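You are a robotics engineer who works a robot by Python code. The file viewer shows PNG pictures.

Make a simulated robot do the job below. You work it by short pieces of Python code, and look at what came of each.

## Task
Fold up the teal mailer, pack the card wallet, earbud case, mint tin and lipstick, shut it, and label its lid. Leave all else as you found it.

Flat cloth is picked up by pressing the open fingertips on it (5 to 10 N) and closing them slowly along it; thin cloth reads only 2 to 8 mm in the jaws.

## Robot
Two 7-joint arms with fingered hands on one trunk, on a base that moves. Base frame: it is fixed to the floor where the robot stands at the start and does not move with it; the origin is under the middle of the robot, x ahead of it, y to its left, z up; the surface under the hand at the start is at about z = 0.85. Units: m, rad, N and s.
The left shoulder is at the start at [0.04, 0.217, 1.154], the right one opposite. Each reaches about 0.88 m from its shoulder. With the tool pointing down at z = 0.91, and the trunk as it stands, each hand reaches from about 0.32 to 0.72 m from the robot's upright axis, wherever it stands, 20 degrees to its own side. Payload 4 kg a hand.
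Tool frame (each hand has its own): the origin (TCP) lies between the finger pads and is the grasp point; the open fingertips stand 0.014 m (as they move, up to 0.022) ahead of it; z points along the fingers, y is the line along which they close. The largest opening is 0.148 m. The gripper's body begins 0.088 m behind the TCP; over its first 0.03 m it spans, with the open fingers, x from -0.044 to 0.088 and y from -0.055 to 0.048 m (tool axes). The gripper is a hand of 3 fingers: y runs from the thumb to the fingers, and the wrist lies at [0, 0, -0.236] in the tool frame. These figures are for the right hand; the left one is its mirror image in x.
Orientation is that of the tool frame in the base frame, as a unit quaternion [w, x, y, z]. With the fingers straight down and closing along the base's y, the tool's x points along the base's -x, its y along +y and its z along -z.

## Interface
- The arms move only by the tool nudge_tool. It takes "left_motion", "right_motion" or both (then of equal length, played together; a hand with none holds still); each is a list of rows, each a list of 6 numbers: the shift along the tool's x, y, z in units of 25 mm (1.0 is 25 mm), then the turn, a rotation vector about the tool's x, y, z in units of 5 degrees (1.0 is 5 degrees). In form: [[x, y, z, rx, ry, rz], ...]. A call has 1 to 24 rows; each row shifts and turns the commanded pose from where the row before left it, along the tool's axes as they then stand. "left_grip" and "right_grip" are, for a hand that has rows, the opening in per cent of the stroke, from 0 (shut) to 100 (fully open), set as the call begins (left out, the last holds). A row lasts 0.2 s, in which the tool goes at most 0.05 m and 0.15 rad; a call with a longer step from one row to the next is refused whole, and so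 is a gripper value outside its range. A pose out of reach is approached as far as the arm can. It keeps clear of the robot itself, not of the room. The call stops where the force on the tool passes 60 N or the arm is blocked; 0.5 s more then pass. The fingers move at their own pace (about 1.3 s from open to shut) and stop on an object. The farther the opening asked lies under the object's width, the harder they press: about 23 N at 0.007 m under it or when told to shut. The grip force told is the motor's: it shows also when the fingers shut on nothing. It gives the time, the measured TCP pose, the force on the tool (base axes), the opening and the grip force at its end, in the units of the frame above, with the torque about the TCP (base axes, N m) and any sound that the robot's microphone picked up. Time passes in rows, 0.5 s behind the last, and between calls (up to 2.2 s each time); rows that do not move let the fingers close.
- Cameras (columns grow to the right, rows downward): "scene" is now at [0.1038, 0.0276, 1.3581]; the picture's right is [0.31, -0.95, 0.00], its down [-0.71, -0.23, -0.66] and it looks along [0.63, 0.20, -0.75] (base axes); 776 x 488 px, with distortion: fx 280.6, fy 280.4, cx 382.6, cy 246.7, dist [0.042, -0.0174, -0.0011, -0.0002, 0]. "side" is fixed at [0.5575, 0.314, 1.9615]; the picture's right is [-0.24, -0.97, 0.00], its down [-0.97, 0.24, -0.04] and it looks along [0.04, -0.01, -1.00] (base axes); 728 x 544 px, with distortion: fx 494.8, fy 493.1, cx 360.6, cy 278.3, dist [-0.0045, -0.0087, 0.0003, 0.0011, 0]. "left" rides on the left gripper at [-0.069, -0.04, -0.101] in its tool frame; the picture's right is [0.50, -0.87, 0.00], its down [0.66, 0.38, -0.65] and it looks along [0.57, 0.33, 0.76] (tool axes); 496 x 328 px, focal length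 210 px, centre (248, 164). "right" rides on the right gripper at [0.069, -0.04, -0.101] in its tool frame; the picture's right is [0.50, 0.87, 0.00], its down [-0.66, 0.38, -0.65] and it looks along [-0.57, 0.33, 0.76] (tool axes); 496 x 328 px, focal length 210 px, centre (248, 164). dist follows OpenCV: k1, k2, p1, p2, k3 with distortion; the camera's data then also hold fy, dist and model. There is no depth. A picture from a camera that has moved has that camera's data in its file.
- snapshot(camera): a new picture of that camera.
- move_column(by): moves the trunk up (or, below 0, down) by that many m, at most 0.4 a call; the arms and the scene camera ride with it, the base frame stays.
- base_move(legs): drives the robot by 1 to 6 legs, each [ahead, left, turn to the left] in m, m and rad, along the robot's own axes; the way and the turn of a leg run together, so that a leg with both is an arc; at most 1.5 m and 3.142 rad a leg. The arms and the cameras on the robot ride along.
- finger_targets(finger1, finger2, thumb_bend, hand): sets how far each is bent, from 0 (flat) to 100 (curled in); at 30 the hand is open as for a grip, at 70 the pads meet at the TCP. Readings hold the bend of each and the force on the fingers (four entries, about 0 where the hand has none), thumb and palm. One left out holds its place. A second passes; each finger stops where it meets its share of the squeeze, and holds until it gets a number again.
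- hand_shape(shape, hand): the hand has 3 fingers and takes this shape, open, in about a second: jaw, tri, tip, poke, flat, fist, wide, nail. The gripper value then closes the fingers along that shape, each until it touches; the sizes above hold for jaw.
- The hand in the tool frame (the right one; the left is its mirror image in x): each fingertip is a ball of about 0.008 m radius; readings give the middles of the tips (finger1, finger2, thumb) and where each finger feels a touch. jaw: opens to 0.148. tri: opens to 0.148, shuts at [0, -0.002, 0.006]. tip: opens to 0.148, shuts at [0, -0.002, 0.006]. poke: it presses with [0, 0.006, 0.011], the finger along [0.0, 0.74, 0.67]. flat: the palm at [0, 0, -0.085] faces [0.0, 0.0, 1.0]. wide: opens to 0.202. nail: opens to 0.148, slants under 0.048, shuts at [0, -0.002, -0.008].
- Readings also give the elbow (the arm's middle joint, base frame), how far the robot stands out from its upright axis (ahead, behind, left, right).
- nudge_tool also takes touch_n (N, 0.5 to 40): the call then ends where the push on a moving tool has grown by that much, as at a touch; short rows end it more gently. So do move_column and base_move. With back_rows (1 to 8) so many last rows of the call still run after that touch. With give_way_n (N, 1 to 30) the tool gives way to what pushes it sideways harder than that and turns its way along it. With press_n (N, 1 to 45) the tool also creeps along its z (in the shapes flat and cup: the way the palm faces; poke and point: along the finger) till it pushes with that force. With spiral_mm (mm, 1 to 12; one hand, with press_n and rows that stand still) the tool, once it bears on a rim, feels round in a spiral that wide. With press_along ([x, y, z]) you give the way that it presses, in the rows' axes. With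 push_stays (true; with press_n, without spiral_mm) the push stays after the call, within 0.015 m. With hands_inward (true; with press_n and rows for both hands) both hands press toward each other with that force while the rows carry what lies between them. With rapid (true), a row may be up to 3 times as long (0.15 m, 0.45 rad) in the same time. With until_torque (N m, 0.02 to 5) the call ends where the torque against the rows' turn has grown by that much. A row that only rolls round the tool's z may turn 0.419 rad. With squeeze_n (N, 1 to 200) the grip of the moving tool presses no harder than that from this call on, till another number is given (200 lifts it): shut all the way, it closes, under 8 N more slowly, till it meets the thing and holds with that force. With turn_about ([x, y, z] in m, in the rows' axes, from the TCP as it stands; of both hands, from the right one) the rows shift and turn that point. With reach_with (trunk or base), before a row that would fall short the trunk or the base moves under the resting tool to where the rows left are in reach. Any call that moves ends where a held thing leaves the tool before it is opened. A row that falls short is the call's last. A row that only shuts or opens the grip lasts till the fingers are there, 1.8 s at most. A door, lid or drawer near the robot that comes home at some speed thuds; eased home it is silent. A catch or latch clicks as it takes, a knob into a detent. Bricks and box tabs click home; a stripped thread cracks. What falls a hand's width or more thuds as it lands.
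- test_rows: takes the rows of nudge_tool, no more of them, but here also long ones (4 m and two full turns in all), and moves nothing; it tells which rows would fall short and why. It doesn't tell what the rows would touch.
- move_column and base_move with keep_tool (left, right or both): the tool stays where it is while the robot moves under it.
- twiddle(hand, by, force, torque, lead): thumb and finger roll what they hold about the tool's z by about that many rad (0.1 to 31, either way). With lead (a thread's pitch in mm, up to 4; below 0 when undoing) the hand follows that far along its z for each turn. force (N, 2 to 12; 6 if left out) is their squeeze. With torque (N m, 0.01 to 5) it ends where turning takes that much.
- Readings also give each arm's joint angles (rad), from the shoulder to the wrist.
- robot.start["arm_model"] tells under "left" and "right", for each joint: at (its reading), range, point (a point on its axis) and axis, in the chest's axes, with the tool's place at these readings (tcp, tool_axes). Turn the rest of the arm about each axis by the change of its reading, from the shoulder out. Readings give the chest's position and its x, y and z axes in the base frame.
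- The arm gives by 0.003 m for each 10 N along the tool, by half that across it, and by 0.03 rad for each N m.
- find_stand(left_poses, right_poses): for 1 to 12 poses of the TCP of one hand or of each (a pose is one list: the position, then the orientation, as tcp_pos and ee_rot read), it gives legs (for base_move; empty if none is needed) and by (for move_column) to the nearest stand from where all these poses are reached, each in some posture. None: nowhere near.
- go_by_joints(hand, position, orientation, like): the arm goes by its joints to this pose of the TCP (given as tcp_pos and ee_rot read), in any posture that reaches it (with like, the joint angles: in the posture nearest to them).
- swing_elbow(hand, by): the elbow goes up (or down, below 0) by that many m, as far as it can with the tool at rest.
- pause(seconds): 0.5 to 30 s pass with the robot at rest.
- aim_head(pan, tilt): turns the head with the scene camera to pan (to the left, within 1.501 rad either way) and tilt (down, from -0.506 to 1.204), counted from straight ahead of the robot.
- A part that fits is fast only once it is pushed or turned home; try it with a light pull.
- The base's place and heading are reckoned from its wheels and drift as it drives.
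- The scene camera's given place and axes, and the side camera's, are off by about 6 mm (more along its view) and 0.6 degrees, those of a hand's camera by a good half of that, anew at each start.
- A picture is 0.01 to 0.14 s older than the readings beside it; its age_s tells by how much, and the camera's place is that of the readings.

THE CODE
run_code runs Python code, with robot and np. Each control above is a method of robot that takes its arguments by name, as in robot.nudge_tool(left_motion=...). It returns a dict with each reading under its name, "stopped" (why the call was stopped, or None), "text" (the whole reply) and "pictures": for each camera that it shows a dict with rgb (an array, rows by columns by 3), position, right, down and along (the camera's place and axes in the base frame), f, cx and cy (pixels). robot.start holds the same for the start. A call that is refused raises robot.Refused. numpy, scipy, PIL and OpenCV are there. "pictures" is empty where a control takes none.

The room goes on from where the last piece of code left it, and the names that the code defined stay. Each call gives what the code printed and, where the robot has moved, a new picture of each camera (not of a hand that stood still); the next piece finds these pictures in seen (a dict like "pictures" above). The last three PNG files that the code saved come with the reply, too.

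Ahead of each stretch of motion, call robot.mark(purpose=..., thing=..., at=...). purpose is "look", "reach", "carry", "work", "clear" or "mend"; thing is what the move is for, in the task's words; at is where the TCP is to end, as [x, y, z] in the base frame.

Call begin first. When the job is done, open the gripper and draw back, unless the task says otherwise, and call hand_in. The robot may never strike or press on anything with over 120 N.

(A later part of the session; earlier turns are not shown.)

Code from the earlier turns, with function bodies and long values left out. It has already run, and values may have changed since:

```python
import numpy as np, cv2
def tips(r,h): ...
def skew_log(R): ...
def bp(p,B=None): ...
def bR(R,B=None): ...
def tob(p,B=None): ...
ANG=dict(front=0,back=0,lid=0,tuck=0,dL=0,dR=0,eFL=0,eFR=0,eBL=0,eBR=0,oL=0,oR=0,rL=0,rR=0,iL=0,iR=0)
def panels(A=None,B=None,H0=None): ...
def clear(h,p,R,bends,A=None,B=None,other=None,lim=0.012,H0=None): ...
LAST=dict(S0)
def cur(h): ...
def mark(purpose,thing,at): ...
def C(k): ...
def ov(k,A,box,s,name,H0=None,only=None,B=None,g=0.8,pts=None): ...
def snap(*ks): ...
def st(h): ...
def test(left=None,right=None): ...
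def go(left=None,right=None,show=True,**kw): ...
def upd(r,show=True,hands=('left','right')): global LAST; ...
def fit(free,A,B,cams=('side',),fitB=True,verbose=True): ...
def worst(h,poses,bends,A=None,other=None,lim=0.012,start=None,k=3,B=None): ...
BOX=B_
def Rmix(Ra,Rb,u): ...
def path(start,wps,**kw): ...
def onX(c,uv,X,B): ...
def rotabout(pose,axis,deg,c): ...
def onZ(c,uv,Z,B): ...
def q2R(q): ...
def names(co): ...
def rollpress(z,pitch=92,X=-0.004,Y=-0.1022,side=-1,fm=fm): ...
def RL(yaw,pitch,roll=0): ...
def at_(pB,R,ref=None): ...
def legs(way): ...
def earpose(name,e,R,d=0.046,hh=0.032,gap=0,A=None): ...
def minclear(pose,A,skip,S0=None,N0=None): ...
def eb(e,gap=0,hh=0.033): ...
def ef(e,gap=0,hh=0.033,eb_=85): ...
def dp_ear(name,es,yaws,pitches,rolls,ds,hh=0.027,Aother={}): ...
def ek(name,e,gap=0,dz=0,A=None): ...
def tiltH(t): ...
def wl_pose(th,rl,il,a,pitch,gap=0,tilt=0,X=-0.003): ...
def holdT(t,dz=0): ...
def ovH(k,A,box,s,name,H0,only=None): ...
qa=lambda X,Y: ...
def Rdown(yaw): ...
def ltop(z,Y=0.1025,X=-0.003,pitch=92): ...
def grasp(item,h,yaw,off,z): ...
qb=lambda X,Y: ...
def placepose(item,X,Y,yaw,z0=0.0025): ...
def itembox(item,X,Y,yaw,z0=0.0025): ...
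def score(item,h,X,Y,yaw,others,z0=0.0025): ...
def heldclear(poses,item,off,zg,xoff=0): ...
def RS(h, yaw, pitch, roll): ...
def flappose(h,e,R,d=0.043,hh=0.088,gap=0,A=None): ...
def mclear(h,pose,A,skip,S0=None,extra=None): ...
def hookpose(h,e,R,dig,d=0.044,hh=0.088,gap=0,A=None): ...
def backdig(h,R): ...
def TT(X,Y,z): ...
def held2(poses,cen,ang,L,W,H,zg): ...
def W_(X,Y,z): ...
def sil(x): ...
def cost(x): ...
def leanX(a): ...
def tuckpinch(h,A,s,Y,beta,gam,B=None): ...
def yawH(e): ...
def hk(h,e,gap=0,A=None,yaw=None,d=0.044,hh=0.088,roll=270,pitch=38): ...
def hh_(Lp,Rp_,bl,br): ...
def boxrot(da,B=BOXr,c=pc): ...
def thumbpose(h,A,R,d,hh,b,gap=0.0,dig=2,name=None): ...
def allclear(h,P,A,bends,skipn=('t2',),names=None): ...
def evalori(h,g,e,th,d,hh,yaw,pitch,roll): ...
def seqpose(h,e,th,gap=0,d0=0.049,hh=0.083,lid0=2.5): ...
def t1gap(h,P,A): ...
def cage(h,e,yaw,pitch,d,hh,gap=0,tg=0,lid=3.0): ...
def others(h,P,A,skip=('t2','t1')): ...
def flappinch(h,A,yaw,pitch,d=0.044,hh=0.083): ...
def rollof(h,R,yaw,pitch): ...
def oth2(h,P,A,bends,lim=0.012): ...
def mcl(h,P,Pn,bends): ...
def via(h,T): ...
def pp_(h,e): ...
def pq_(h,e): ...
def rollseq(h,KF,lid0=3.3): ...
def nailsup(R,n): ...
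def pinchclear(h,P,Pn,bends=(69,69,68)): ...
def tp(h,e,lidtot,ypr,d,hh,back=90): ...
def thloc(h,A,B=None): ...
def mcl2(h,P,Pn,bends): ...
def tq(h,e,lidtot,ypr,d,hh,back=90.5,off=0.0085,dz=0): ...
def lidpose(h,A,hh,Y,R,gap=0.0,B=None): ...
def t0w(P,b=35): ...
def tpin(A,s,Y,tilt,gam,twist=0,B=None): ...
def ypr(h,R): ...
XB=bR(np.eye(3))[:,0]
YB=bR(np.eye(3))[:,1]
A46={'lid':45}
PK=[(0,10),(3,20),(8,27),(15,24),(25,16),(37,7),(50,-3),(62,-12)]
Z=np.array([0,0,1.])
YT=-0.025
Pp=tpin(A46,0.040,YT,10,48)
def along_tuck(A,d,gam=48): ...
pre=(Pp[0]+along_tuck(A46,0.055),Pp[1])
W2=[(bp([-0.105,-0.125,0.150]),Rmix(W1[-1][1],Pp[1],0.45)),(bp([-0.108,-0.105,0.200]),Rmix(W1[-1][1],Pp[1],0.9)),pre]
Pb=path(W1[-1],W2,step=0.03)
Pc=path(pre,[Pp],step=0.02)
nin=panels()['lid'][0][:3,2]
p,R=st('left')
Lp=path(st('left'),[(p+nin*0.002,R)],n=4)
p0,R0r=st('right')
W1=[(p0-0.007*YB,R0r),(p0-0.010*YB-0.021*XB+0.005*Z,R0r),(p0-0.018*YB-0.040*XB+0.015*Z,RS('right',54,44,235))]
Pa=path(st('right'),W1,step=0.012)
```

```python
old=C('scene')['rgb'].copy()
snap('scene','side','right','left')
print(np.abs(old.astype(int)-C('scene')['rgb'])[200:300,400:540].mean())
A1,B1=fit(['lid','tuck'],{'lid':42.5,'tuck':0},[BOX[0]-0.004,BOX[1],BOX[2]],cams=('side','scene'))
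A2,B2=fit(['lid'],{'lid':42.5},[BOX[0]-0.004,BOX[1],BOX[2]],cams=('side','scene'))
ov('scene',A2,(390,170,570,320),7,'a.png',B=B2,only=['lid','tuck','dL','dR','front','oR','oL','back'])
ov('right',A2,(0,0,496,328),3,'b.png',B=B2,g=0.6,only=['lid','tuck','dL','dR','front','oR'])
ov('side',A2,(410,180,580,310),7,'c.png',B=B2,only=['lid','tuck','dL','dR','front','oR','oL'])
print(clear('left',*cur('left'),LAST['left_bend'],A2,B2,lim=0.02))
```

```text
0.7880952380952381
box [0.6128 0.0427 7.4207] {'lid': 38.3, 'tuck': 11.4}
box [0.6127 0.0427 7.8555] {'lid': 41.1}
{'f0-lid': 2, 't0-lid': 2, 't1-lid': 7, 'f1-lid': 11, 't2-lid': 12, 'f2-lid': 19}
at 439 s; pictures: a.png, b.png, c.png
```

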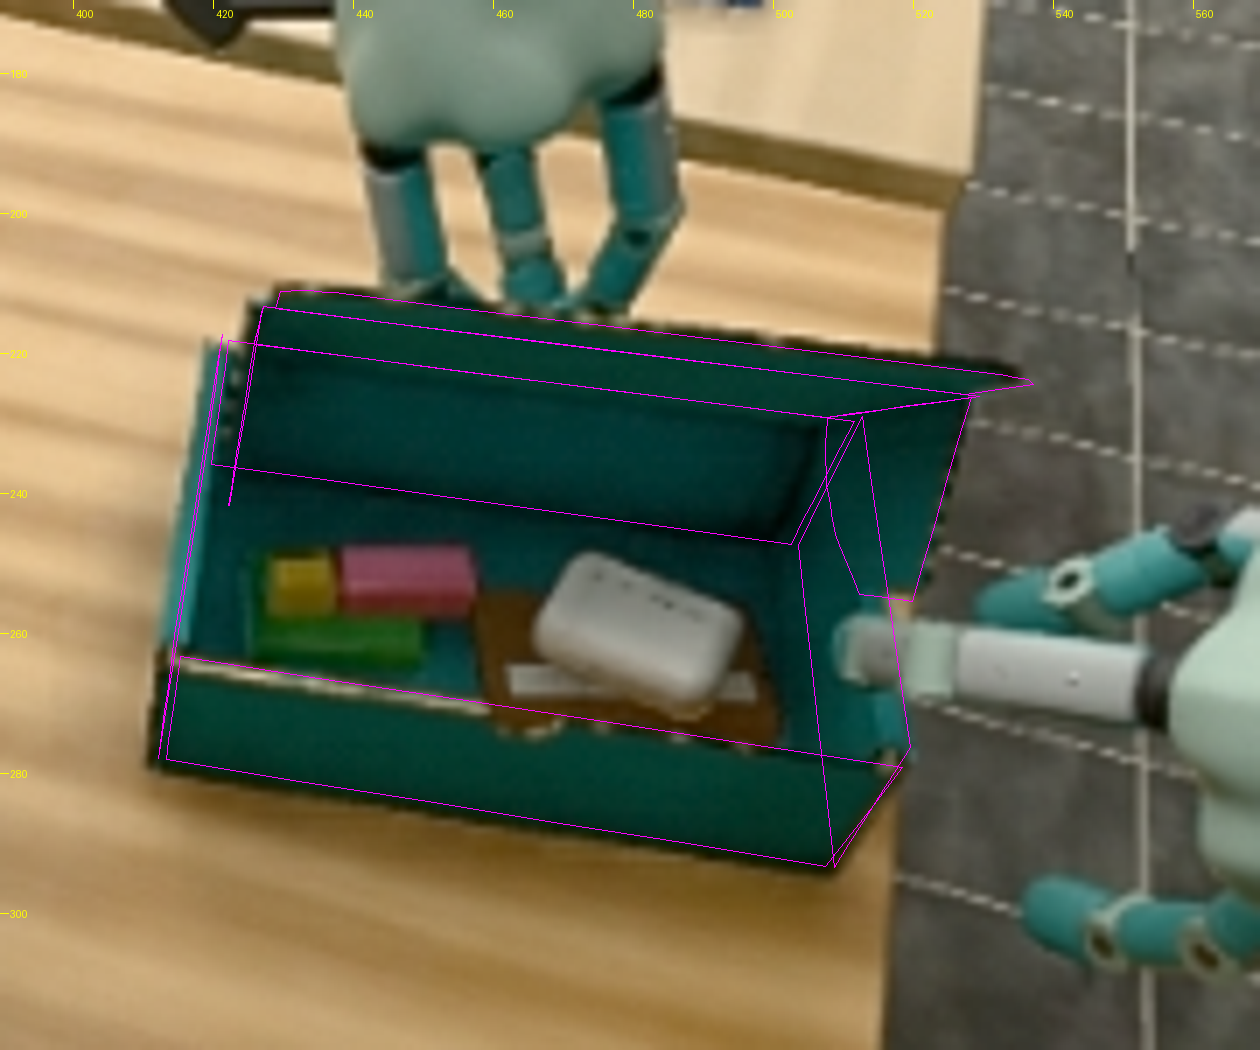

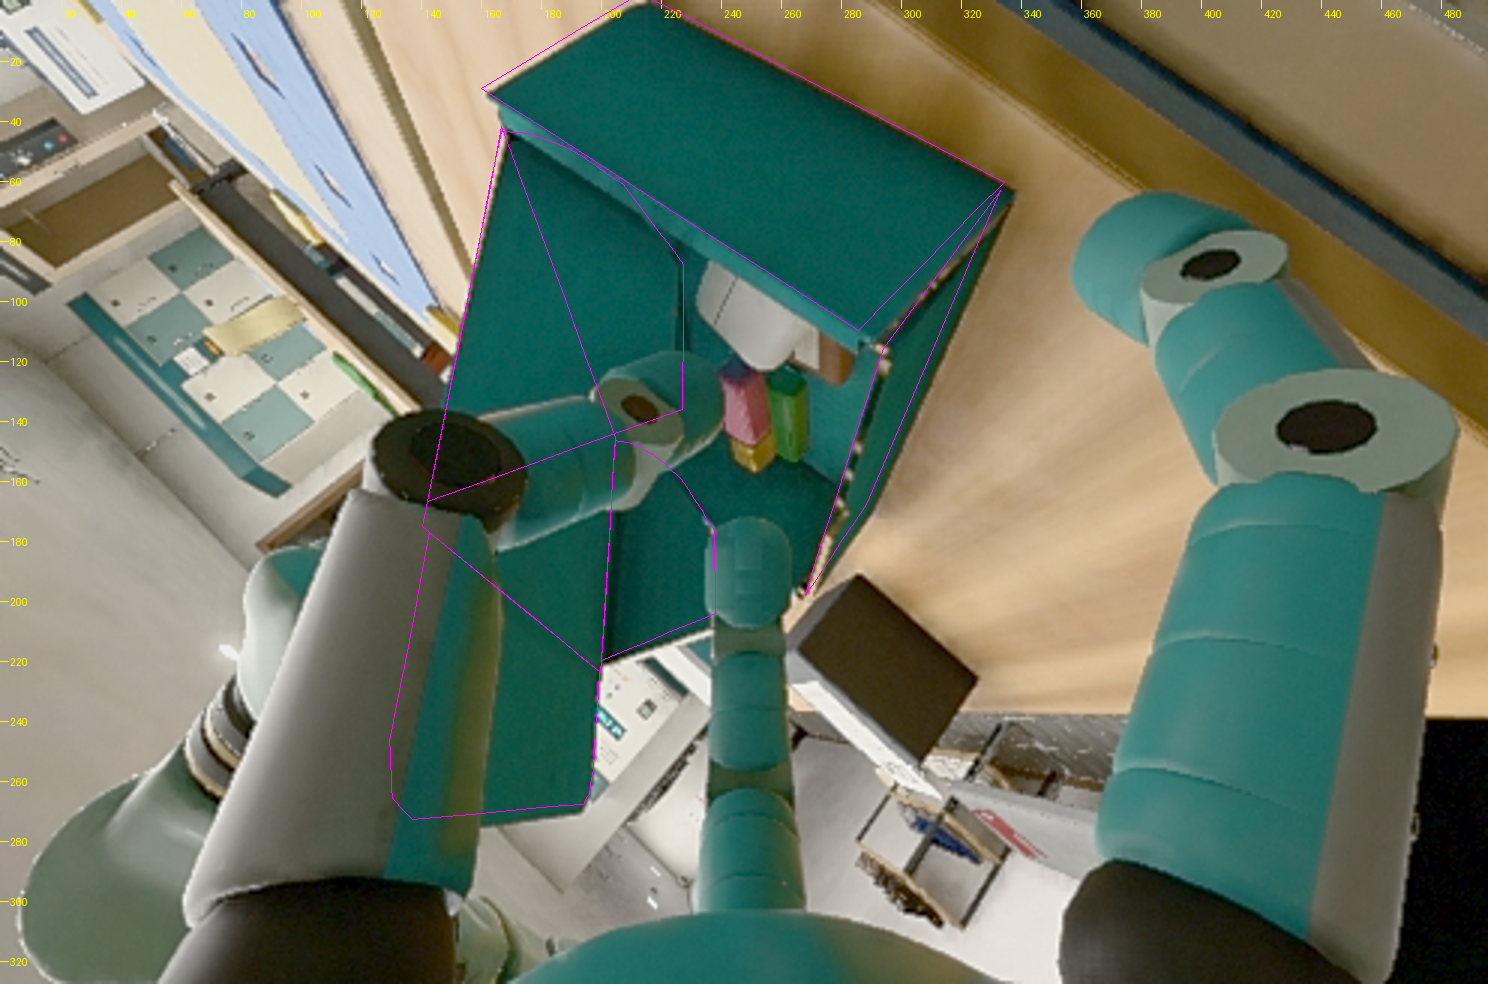

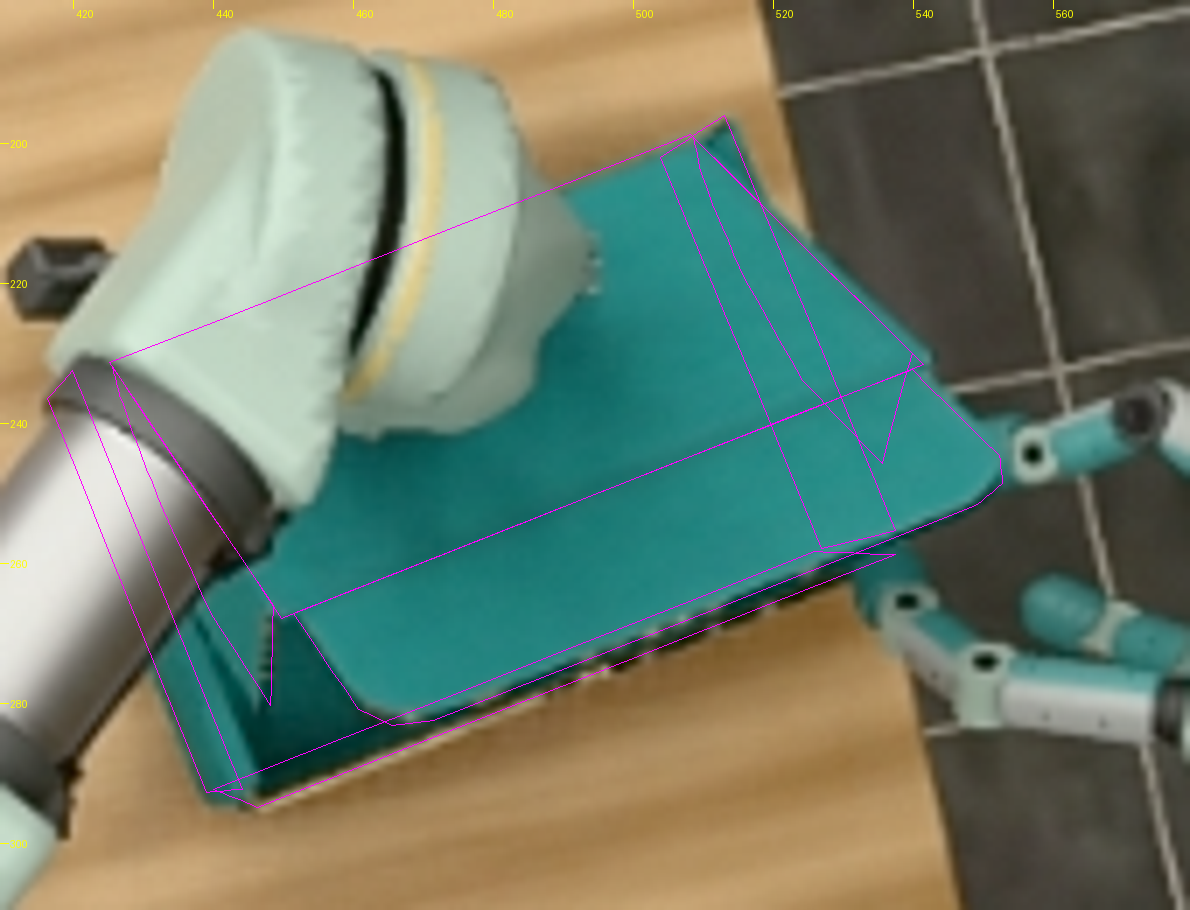

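```python
BOX[:]=[0.6129,0.0427,7.7]; ANG['lid']=41.2
XB=bR(np.eye(3))[:,0]; YB=bR(np.eye(3))[:,1]
A46={'lid':45}
Pp=tpin(A46,0.040,YT,10,48); pre=(Pp[0]+along_tuck(A46,0.055),Pp[1])
s0=st('right')
W2=[(bp([-0.102,-0.122,0.150]),Rmix(s0[1],Pp[1],0.45)),(bp([-0.106,-0.103,0.198]),Rmix(s0[1],Pp[1],0.9)),pre]
Pb=path(s0,W2,step=0.03)
for b in ([35,58,67],[56,56,56],[45,57,60]):
    print(worst('right',Pb,b,lim=0.015),worst('right',Pb,b,A46,lim=0.015))
p,R=st('left'); a=np.radians(82); Lp=path(st('left'),[(p+0.0045*(-np.cos(a)*XB-np.sin(a)*Z),R)],n=5)
print(len(Pb),test(Lp,Pb))
mark('reach','teal mailer tuck flap',Pp[0])
r=go(left=Lp,right=Pb,right_grip=36,squeeze_n=24)
snap('scene','side','right','left')
A2,B2=fit(['lid'],{'lid':45},BOX,cams=('side','scene'))
ov('scene',A2,(390,170,570,320),7,'a.png',B=B2,only=['lid','tuck','dL','dR','front','oR','oL','back'])
ov('right',A2,(0,0,496,328),3,'b.png',B=B2,g=0.6,only=['lid','tuck','dL','dR','front','oR'])
ov('side',A2,(410,180,580,310),7,'c.png',B=B2,only=['lid','tuck','dL','dR','front','oR','oL'])
```

```text
{'t2-tuck': (11, 8)} {'t2-tuck': (13, 7)}
{} {'t0-tuck': (10, 8), 'f0-tuck': (14, 8)}
{'t2-tuck': (14, 8)} {}
9 True
t 441.2 stopped: None
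  left p [0.6599, 0.0573, 0.9625] F [1.4, 0.6, 0.1] T [0.01, 0.01, -0.02] gap 0.0001 bend [71.0, 70.0, 70.0] ff [1.8, 0.0, 0.1, 0.0, 0.0, 0.0] q [ 1.63  0.23 -1.67  1.13 -1.69  1.47  0.74]
  right p [0.5322, -0.0384, 1.0633] F [-0.1, -0.5, -0.6] T [-0.02, -0.04, -0.03] gap 0.0547 bend [55.0, 56.0, 55.0] ff [0.0, 0.1, 0.0, 0.0, 0.1, 0.1] q [ 1.64  1.12 -1.81  2.31 -2.51  0.3   1.31]
   left miss mm [ 1.  -0.1  1. ] deg [0.1 0.3 0.1] elbow [0.4495, 0.3338, 1.1996]
   right miss mm [ 0.1 -0.4  2.2] deg [0.1 0.2 0.2] elbow [0.2873, -0.475, 1.1847]
box [0.6088 0.0426 9.2195] {'lid': 41.2}
at 441 s; pictures: scene, right, left, side, a.png, b.png, c.png
```

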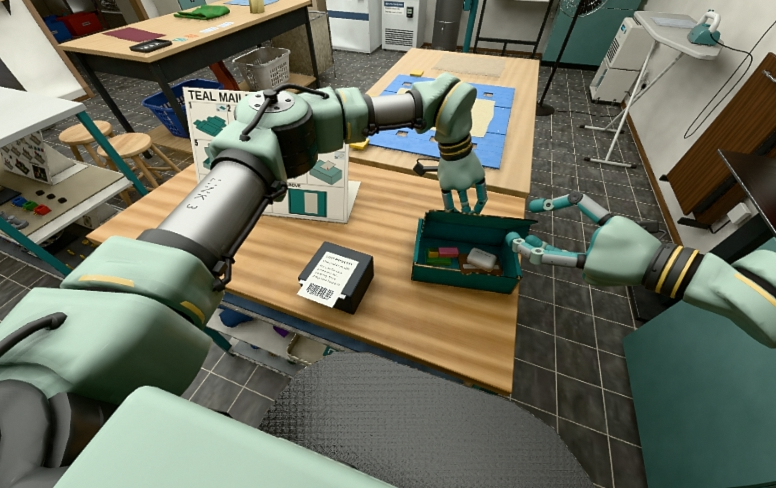

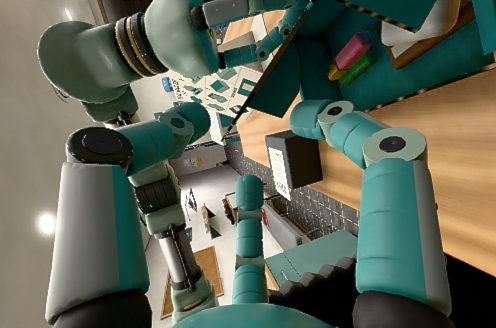

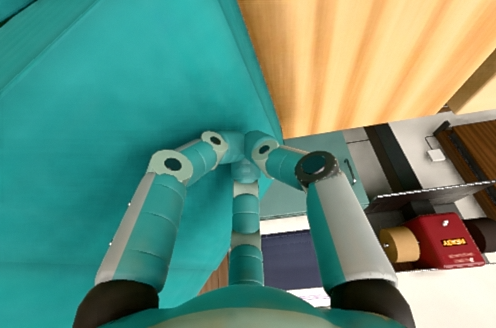

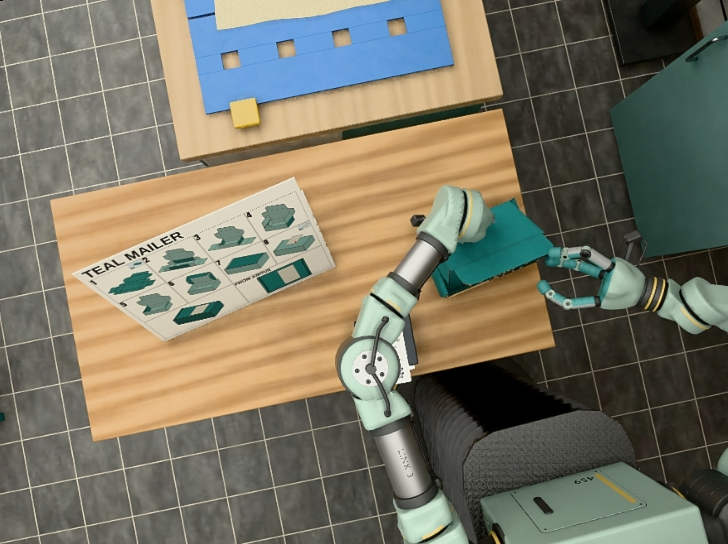

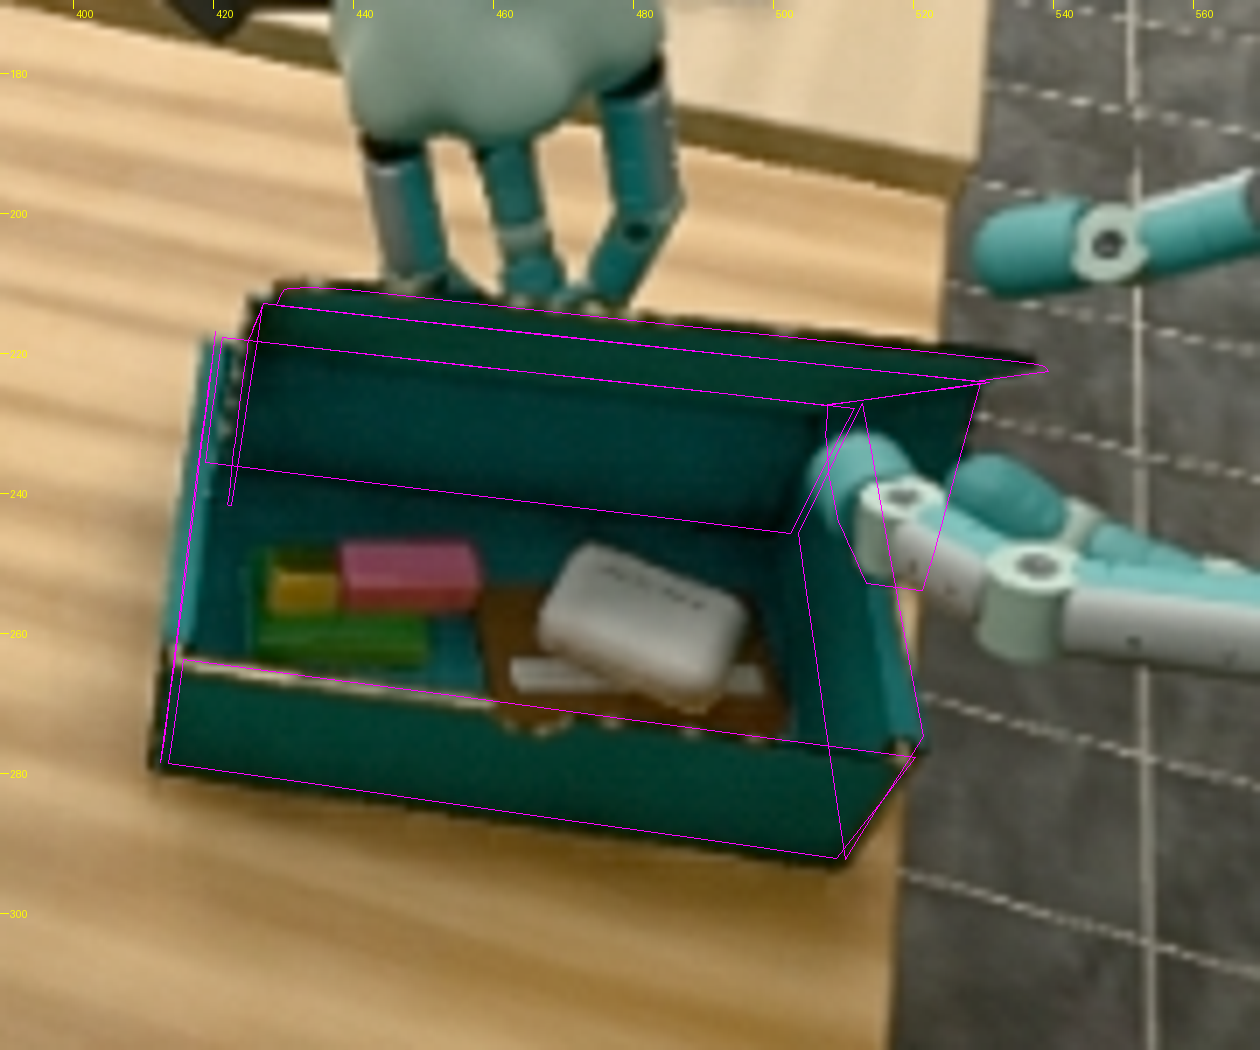

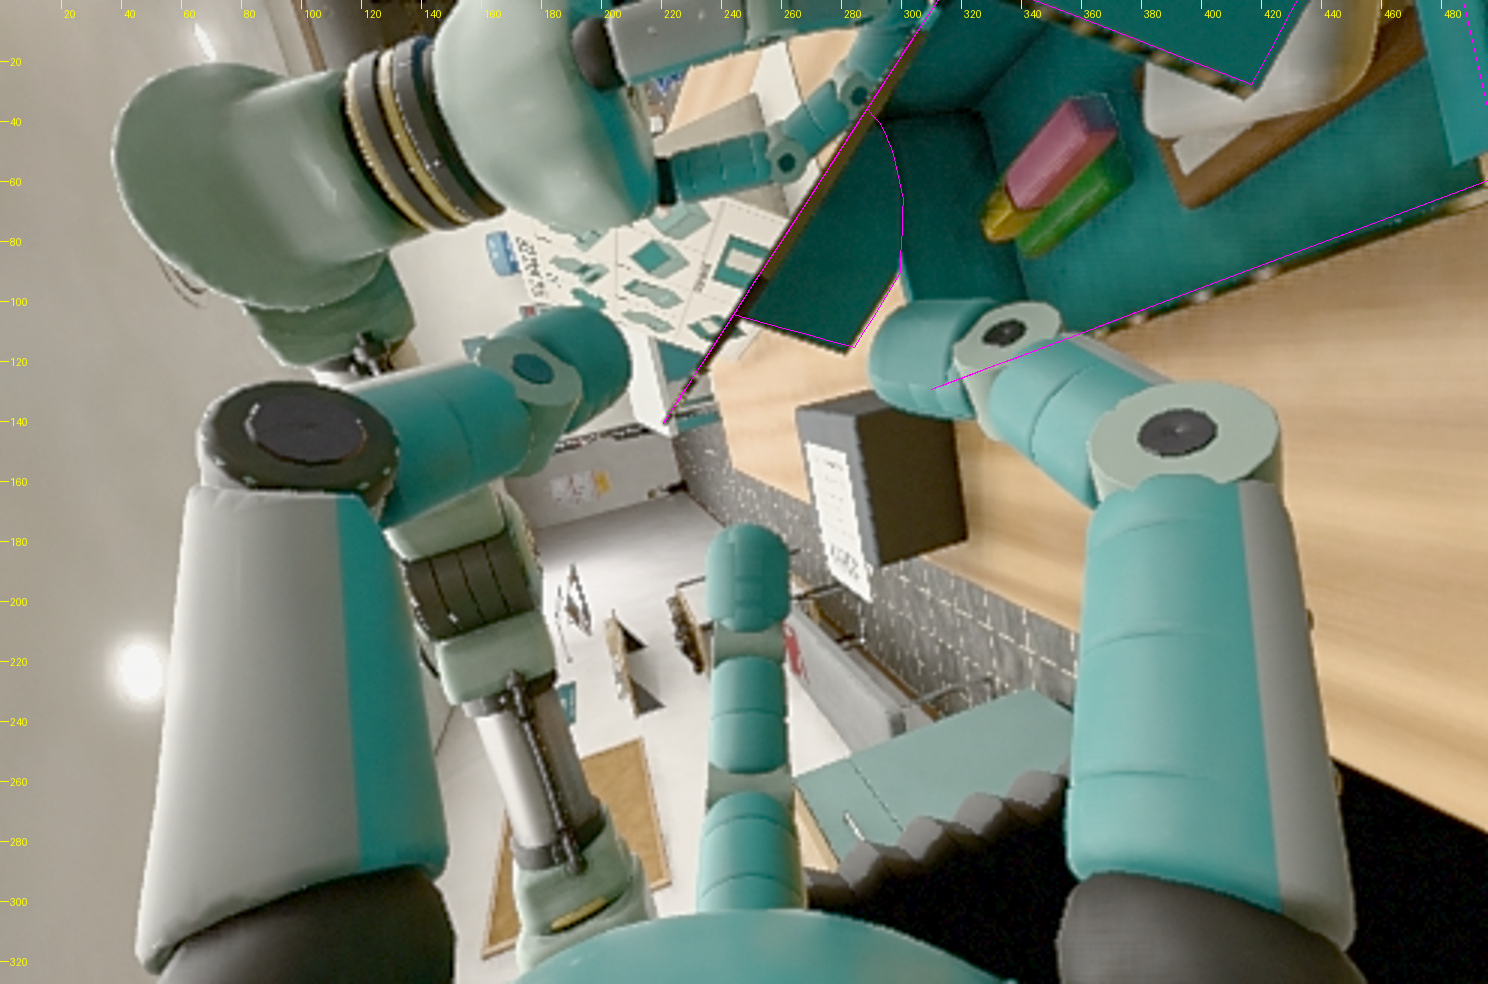

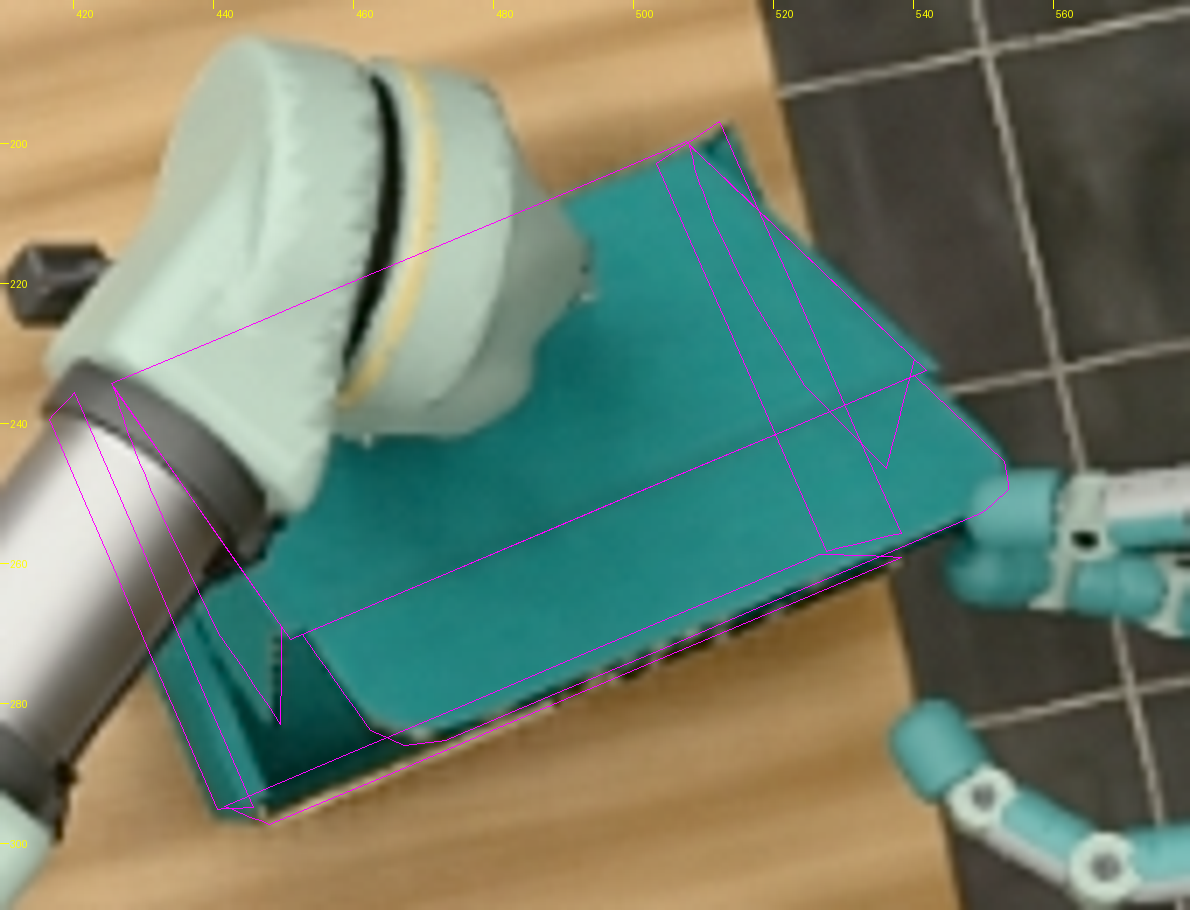

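```python
BOX[:]=[0.6090,0.0426,9.0]; ANG['lid']=41.0
XB=bR(np.eye(3))[:,0]; YB=bR(np.eye(3))[:,1]
Pp=tpin({},0.040,YT,8,48)
Pc=path(st('right'),[Pp],step=0.018)
print(len(Pc),worst('right',Pc,[55,55,55],lim=0.015),worst('right',Pc,[58,58,58],lim=0.015),test(right=Pc))
mark('reach','teal mailer tuck flap',Pp[0])
r=go(right=Pc,right_grip=30)
snap('scene','right','side')
M,_=panels()['tuck']; print(np.round((tips(LAST,'right')-M[:3,3])@M[:3,:3],4))
ov('right',{},(0,0,496,328),3,'b.png',g=0.6,only=['lid','tuck','dL','dR','front','oR'])
ov('scene',{},(390,170,570,320),7,'a.png',only=['lid','tuck','dL','dR','front','oR','oL','back'])
```

```text
4 {'t0-tuck': (11, 3), 't1-tuck': (11, 3), 'f0-tuck': (14, 3)} {'t0-tuck': (8, 3), 't1-tuck': (8, 3), 't2-tuck': (11, 1), 'f0-tuck': (12, 3), 'f2-tuck': (13, 1), 'f1-tuck': (13, 3)} True
t 442.6 stopped: None
  ( left [0.6603, 0.0571, 0.9625] F [1.3, 0.2, 0.7] )
  right p [0.5596, 0.0066, 1.0434] F [-0.8, 0.1, 0.3] T [-0.03, 0.0, 0.01] gap 0.0455 bend [59.0, 58.0, 58.0] ff [0.1, 0.1, 0.0, 0.0, 0.0, 0.1] q [ 1.68  0.93 -1.86  2.18 -2.38  0.3   1.28]
   right miss mm [ 1.   0.7 -1.4] deg [ 0.1 -0.1  0. ] elbow [0.3383, -0.4312, 1.1978]
[[ 0.0184 -0.0391  0.0178]
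 [ 0.0552 -0.0047  0.0181]
 [ 0.0413 -0.0275 -0.026 ]]
at 443 s; pictures: scene, right, side, b.png, a.png
```

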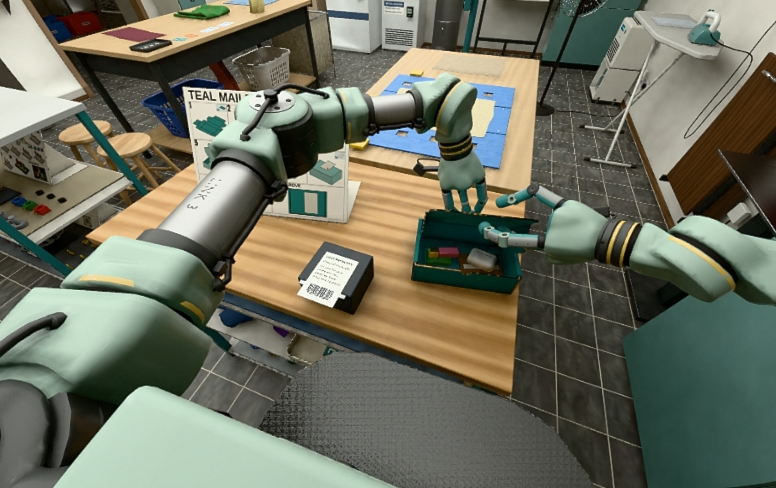

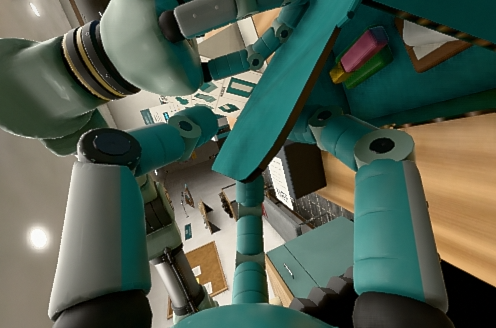

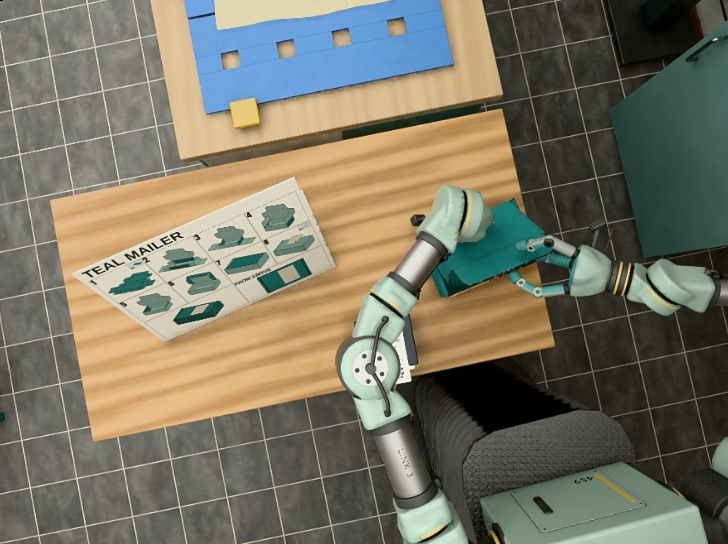

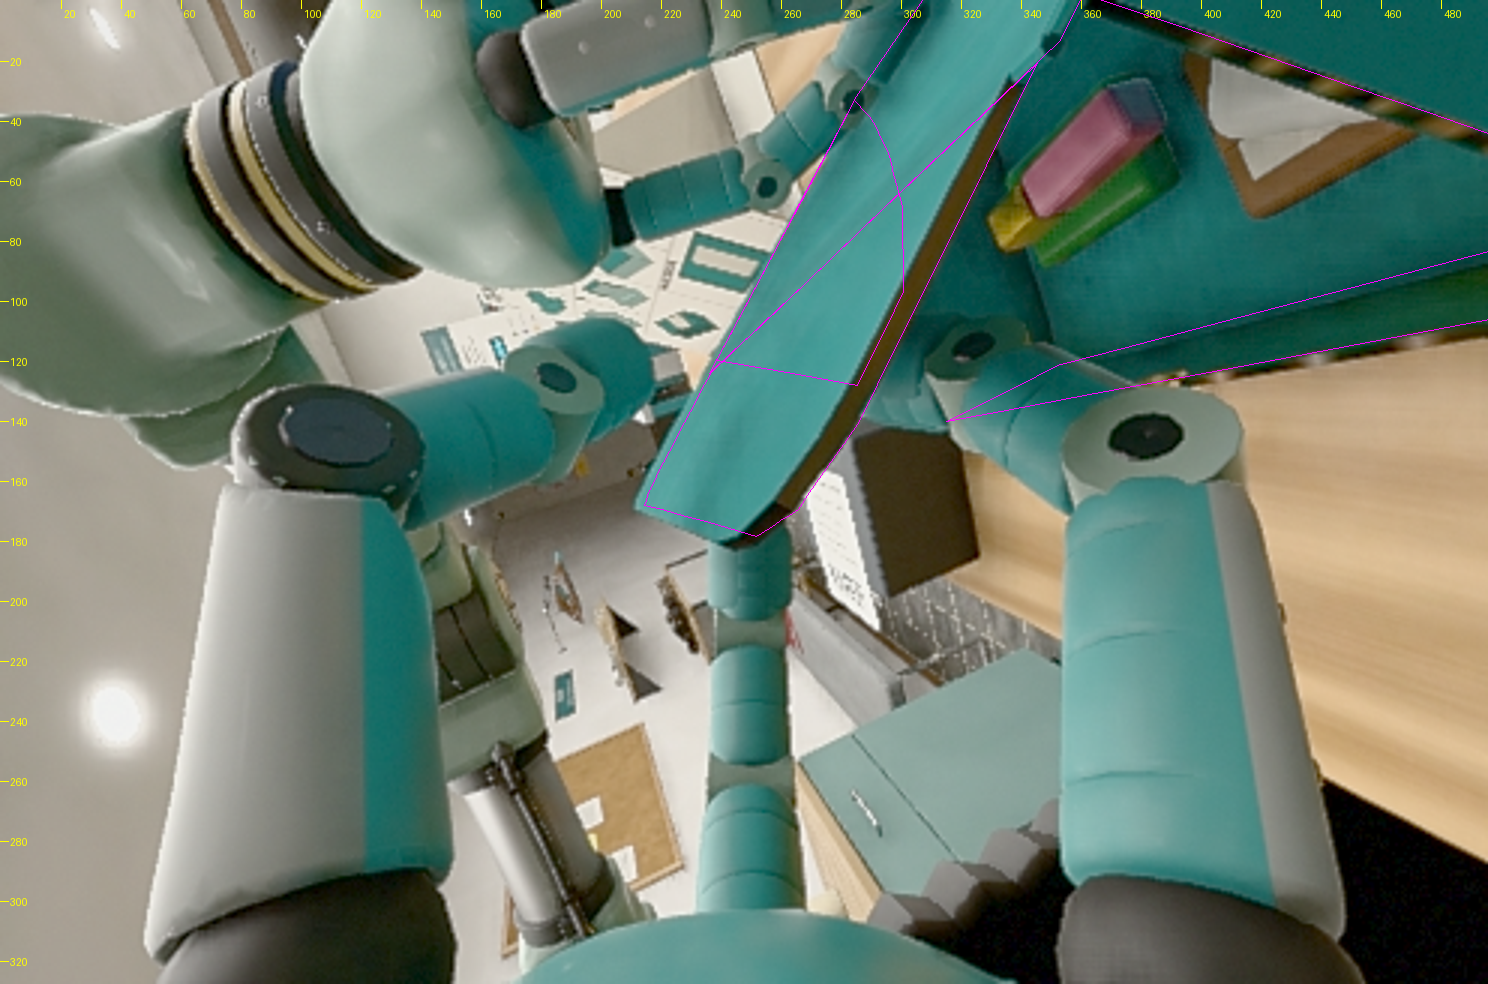

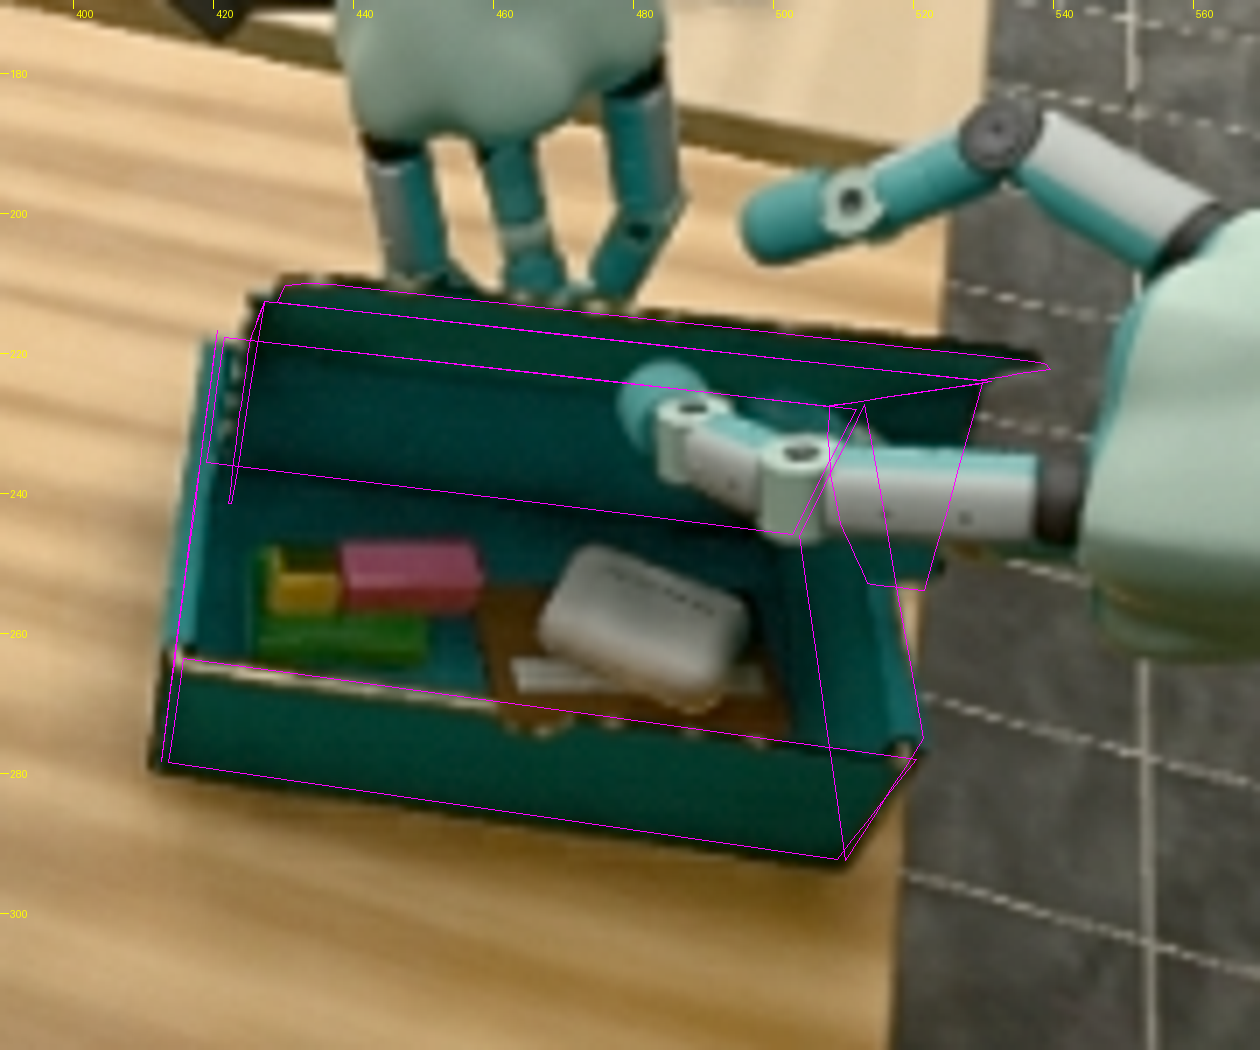

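```python
P1=tpin({'lid':42.5},0.040,YT,10,48)
Pc=path(st('right'),[P1],n=3)+[P1]*2
mark('work','teal mailer tuck flap',P1[0])
r=go(right=Pc,right_grip=0,squeeze_n=24)
print(r['right_fingertips'],r['right_touch'],r['right_finger_force'],r['left_finger forces'])
snap('scene','right','side')
A2,B2=fit(['lid','tuck'],{'lid':42.5,'tuck':0},BOX,cams=('side','scene'))
ov('right',{'lid':42.5},(0,0,496,328),3,'b.png',g=0.6,only=['lid','tuck','dL','dR','front','oR'])
ov('scene',{'lid':42.5},(390,170,570,320),7,'a.png',only=['lid','tuck','dL','dR','front','oR','oL','back'])
```

```text
t 444.1 stopped: None
  ( left [0.6601, 0.057, 0.9625] F [1.0, 0.1, 0.5] )
  right p [0.5545, 0.0065, 1.0413] F [0.3, 0.4, -0.4] T [0.04, -0.01, 0.03] gap 0.0153 bend [68.0, 68.0, 64.0] ff [0.1, 0.0, 0.1, 0.0, 0.0, 0.0] q [ 1.55  0.96 -1.74  2.21 -2.52  0.36  1.32]
   right miss mm [-0.8  1.  -0.1] deg [0.  0.2 0. ] elbow [0.3318, -0.4395, 1.168]
Traceback (most recent call last):
  File "code309", line 5, in <module>
    print(r['right_fingertips'],r['right_touch'],r['right_finger_force'],r['left_finger forces'])
                                ~^^^^^^^^^^^^^^^
KeyError: 'right_touch'
at 444 s; pictures: scene, right, side
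```

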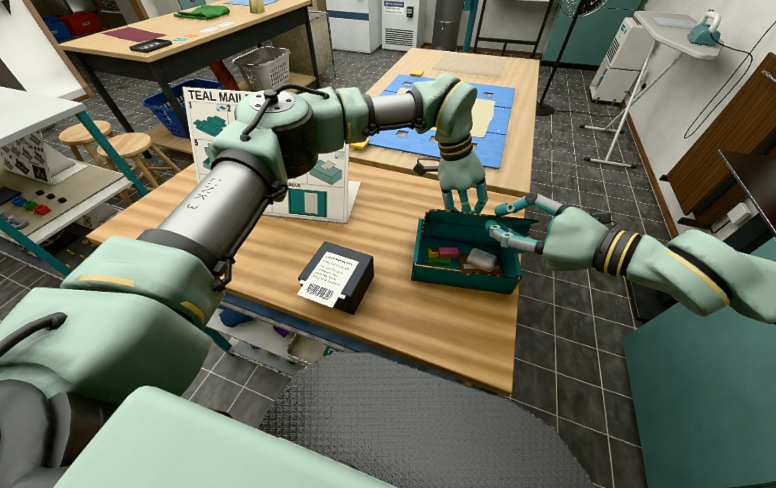

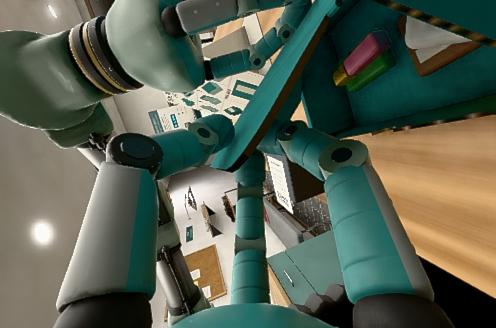

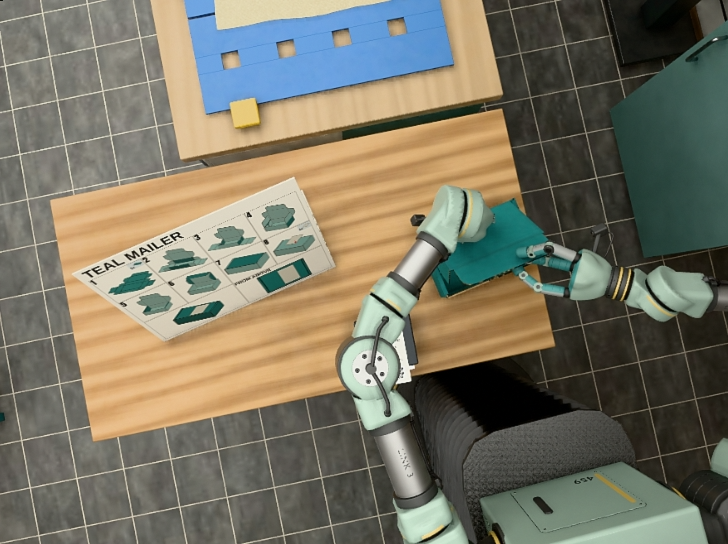

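```python
r=upd(robot.pause(seconds=0.5))
print(r['right_fingertips'],r.get('right_touch'),r['right_finger_force'],r['left_finger forces'])
snap('scene','right','side')
A2,B2=fit(['lid','tuck'],{'lid':42.5,'tuck':0},BOX,cams=('side','scene'))
ov('right',{'lid':42.5},(0,0,496,328),3,'b.png',g=0.6,only=['lid','tuck','dL','dR','front','oR'])
ov('scene',{'lid':42.5},(390,170,570,320),7,'a.png',only=['lid','tuck','dL','dR','front','oR','oL','back'])
```

```text
t 445.3 stopped: None
  left p [0.6599, 0.0568, 0.9622] F [0.3, 0.6, -0.1] T [0.01, -0.03, -0.01] gap 0.0001 bend [71.0, 70.0, 70.0] ff [0.3, 0.0, 0.1, 0.1, 0.1, 0.0] q [ 1.63  0.23 -1.67  1.13 -1.69  1.46  0.74]
  right p [0.554, 0.0068, 1.041] F [-0.3, -0.5, 0.2] T [-0.07, 0.08, 0.09] gap 0.0079 bend [71.0, 72.0, 65.0] ff [0.0, 0.0, 0.1, 0.1, 17.3, 0.2] q [ 1.55  0.96 -1.74  2.21 -2.52  0.36  1.31]
[[0.0047, 0.0002, 0.0045], [-0.0042, 0.0, 0.0046], [-0.0007, -0.014, 0.0042]] [None, None, [-0.0003, -0.0096, 0.0043]] 23.1 [0.3, 0.0, 0.1, 0.1, 0.1, 0.0]
box [0.608  0.0424 8.3176] {'lid': 39.1, 'tuck': 9.9}
at 445 s; pictures: scene, right, side, b.png, a.png
```

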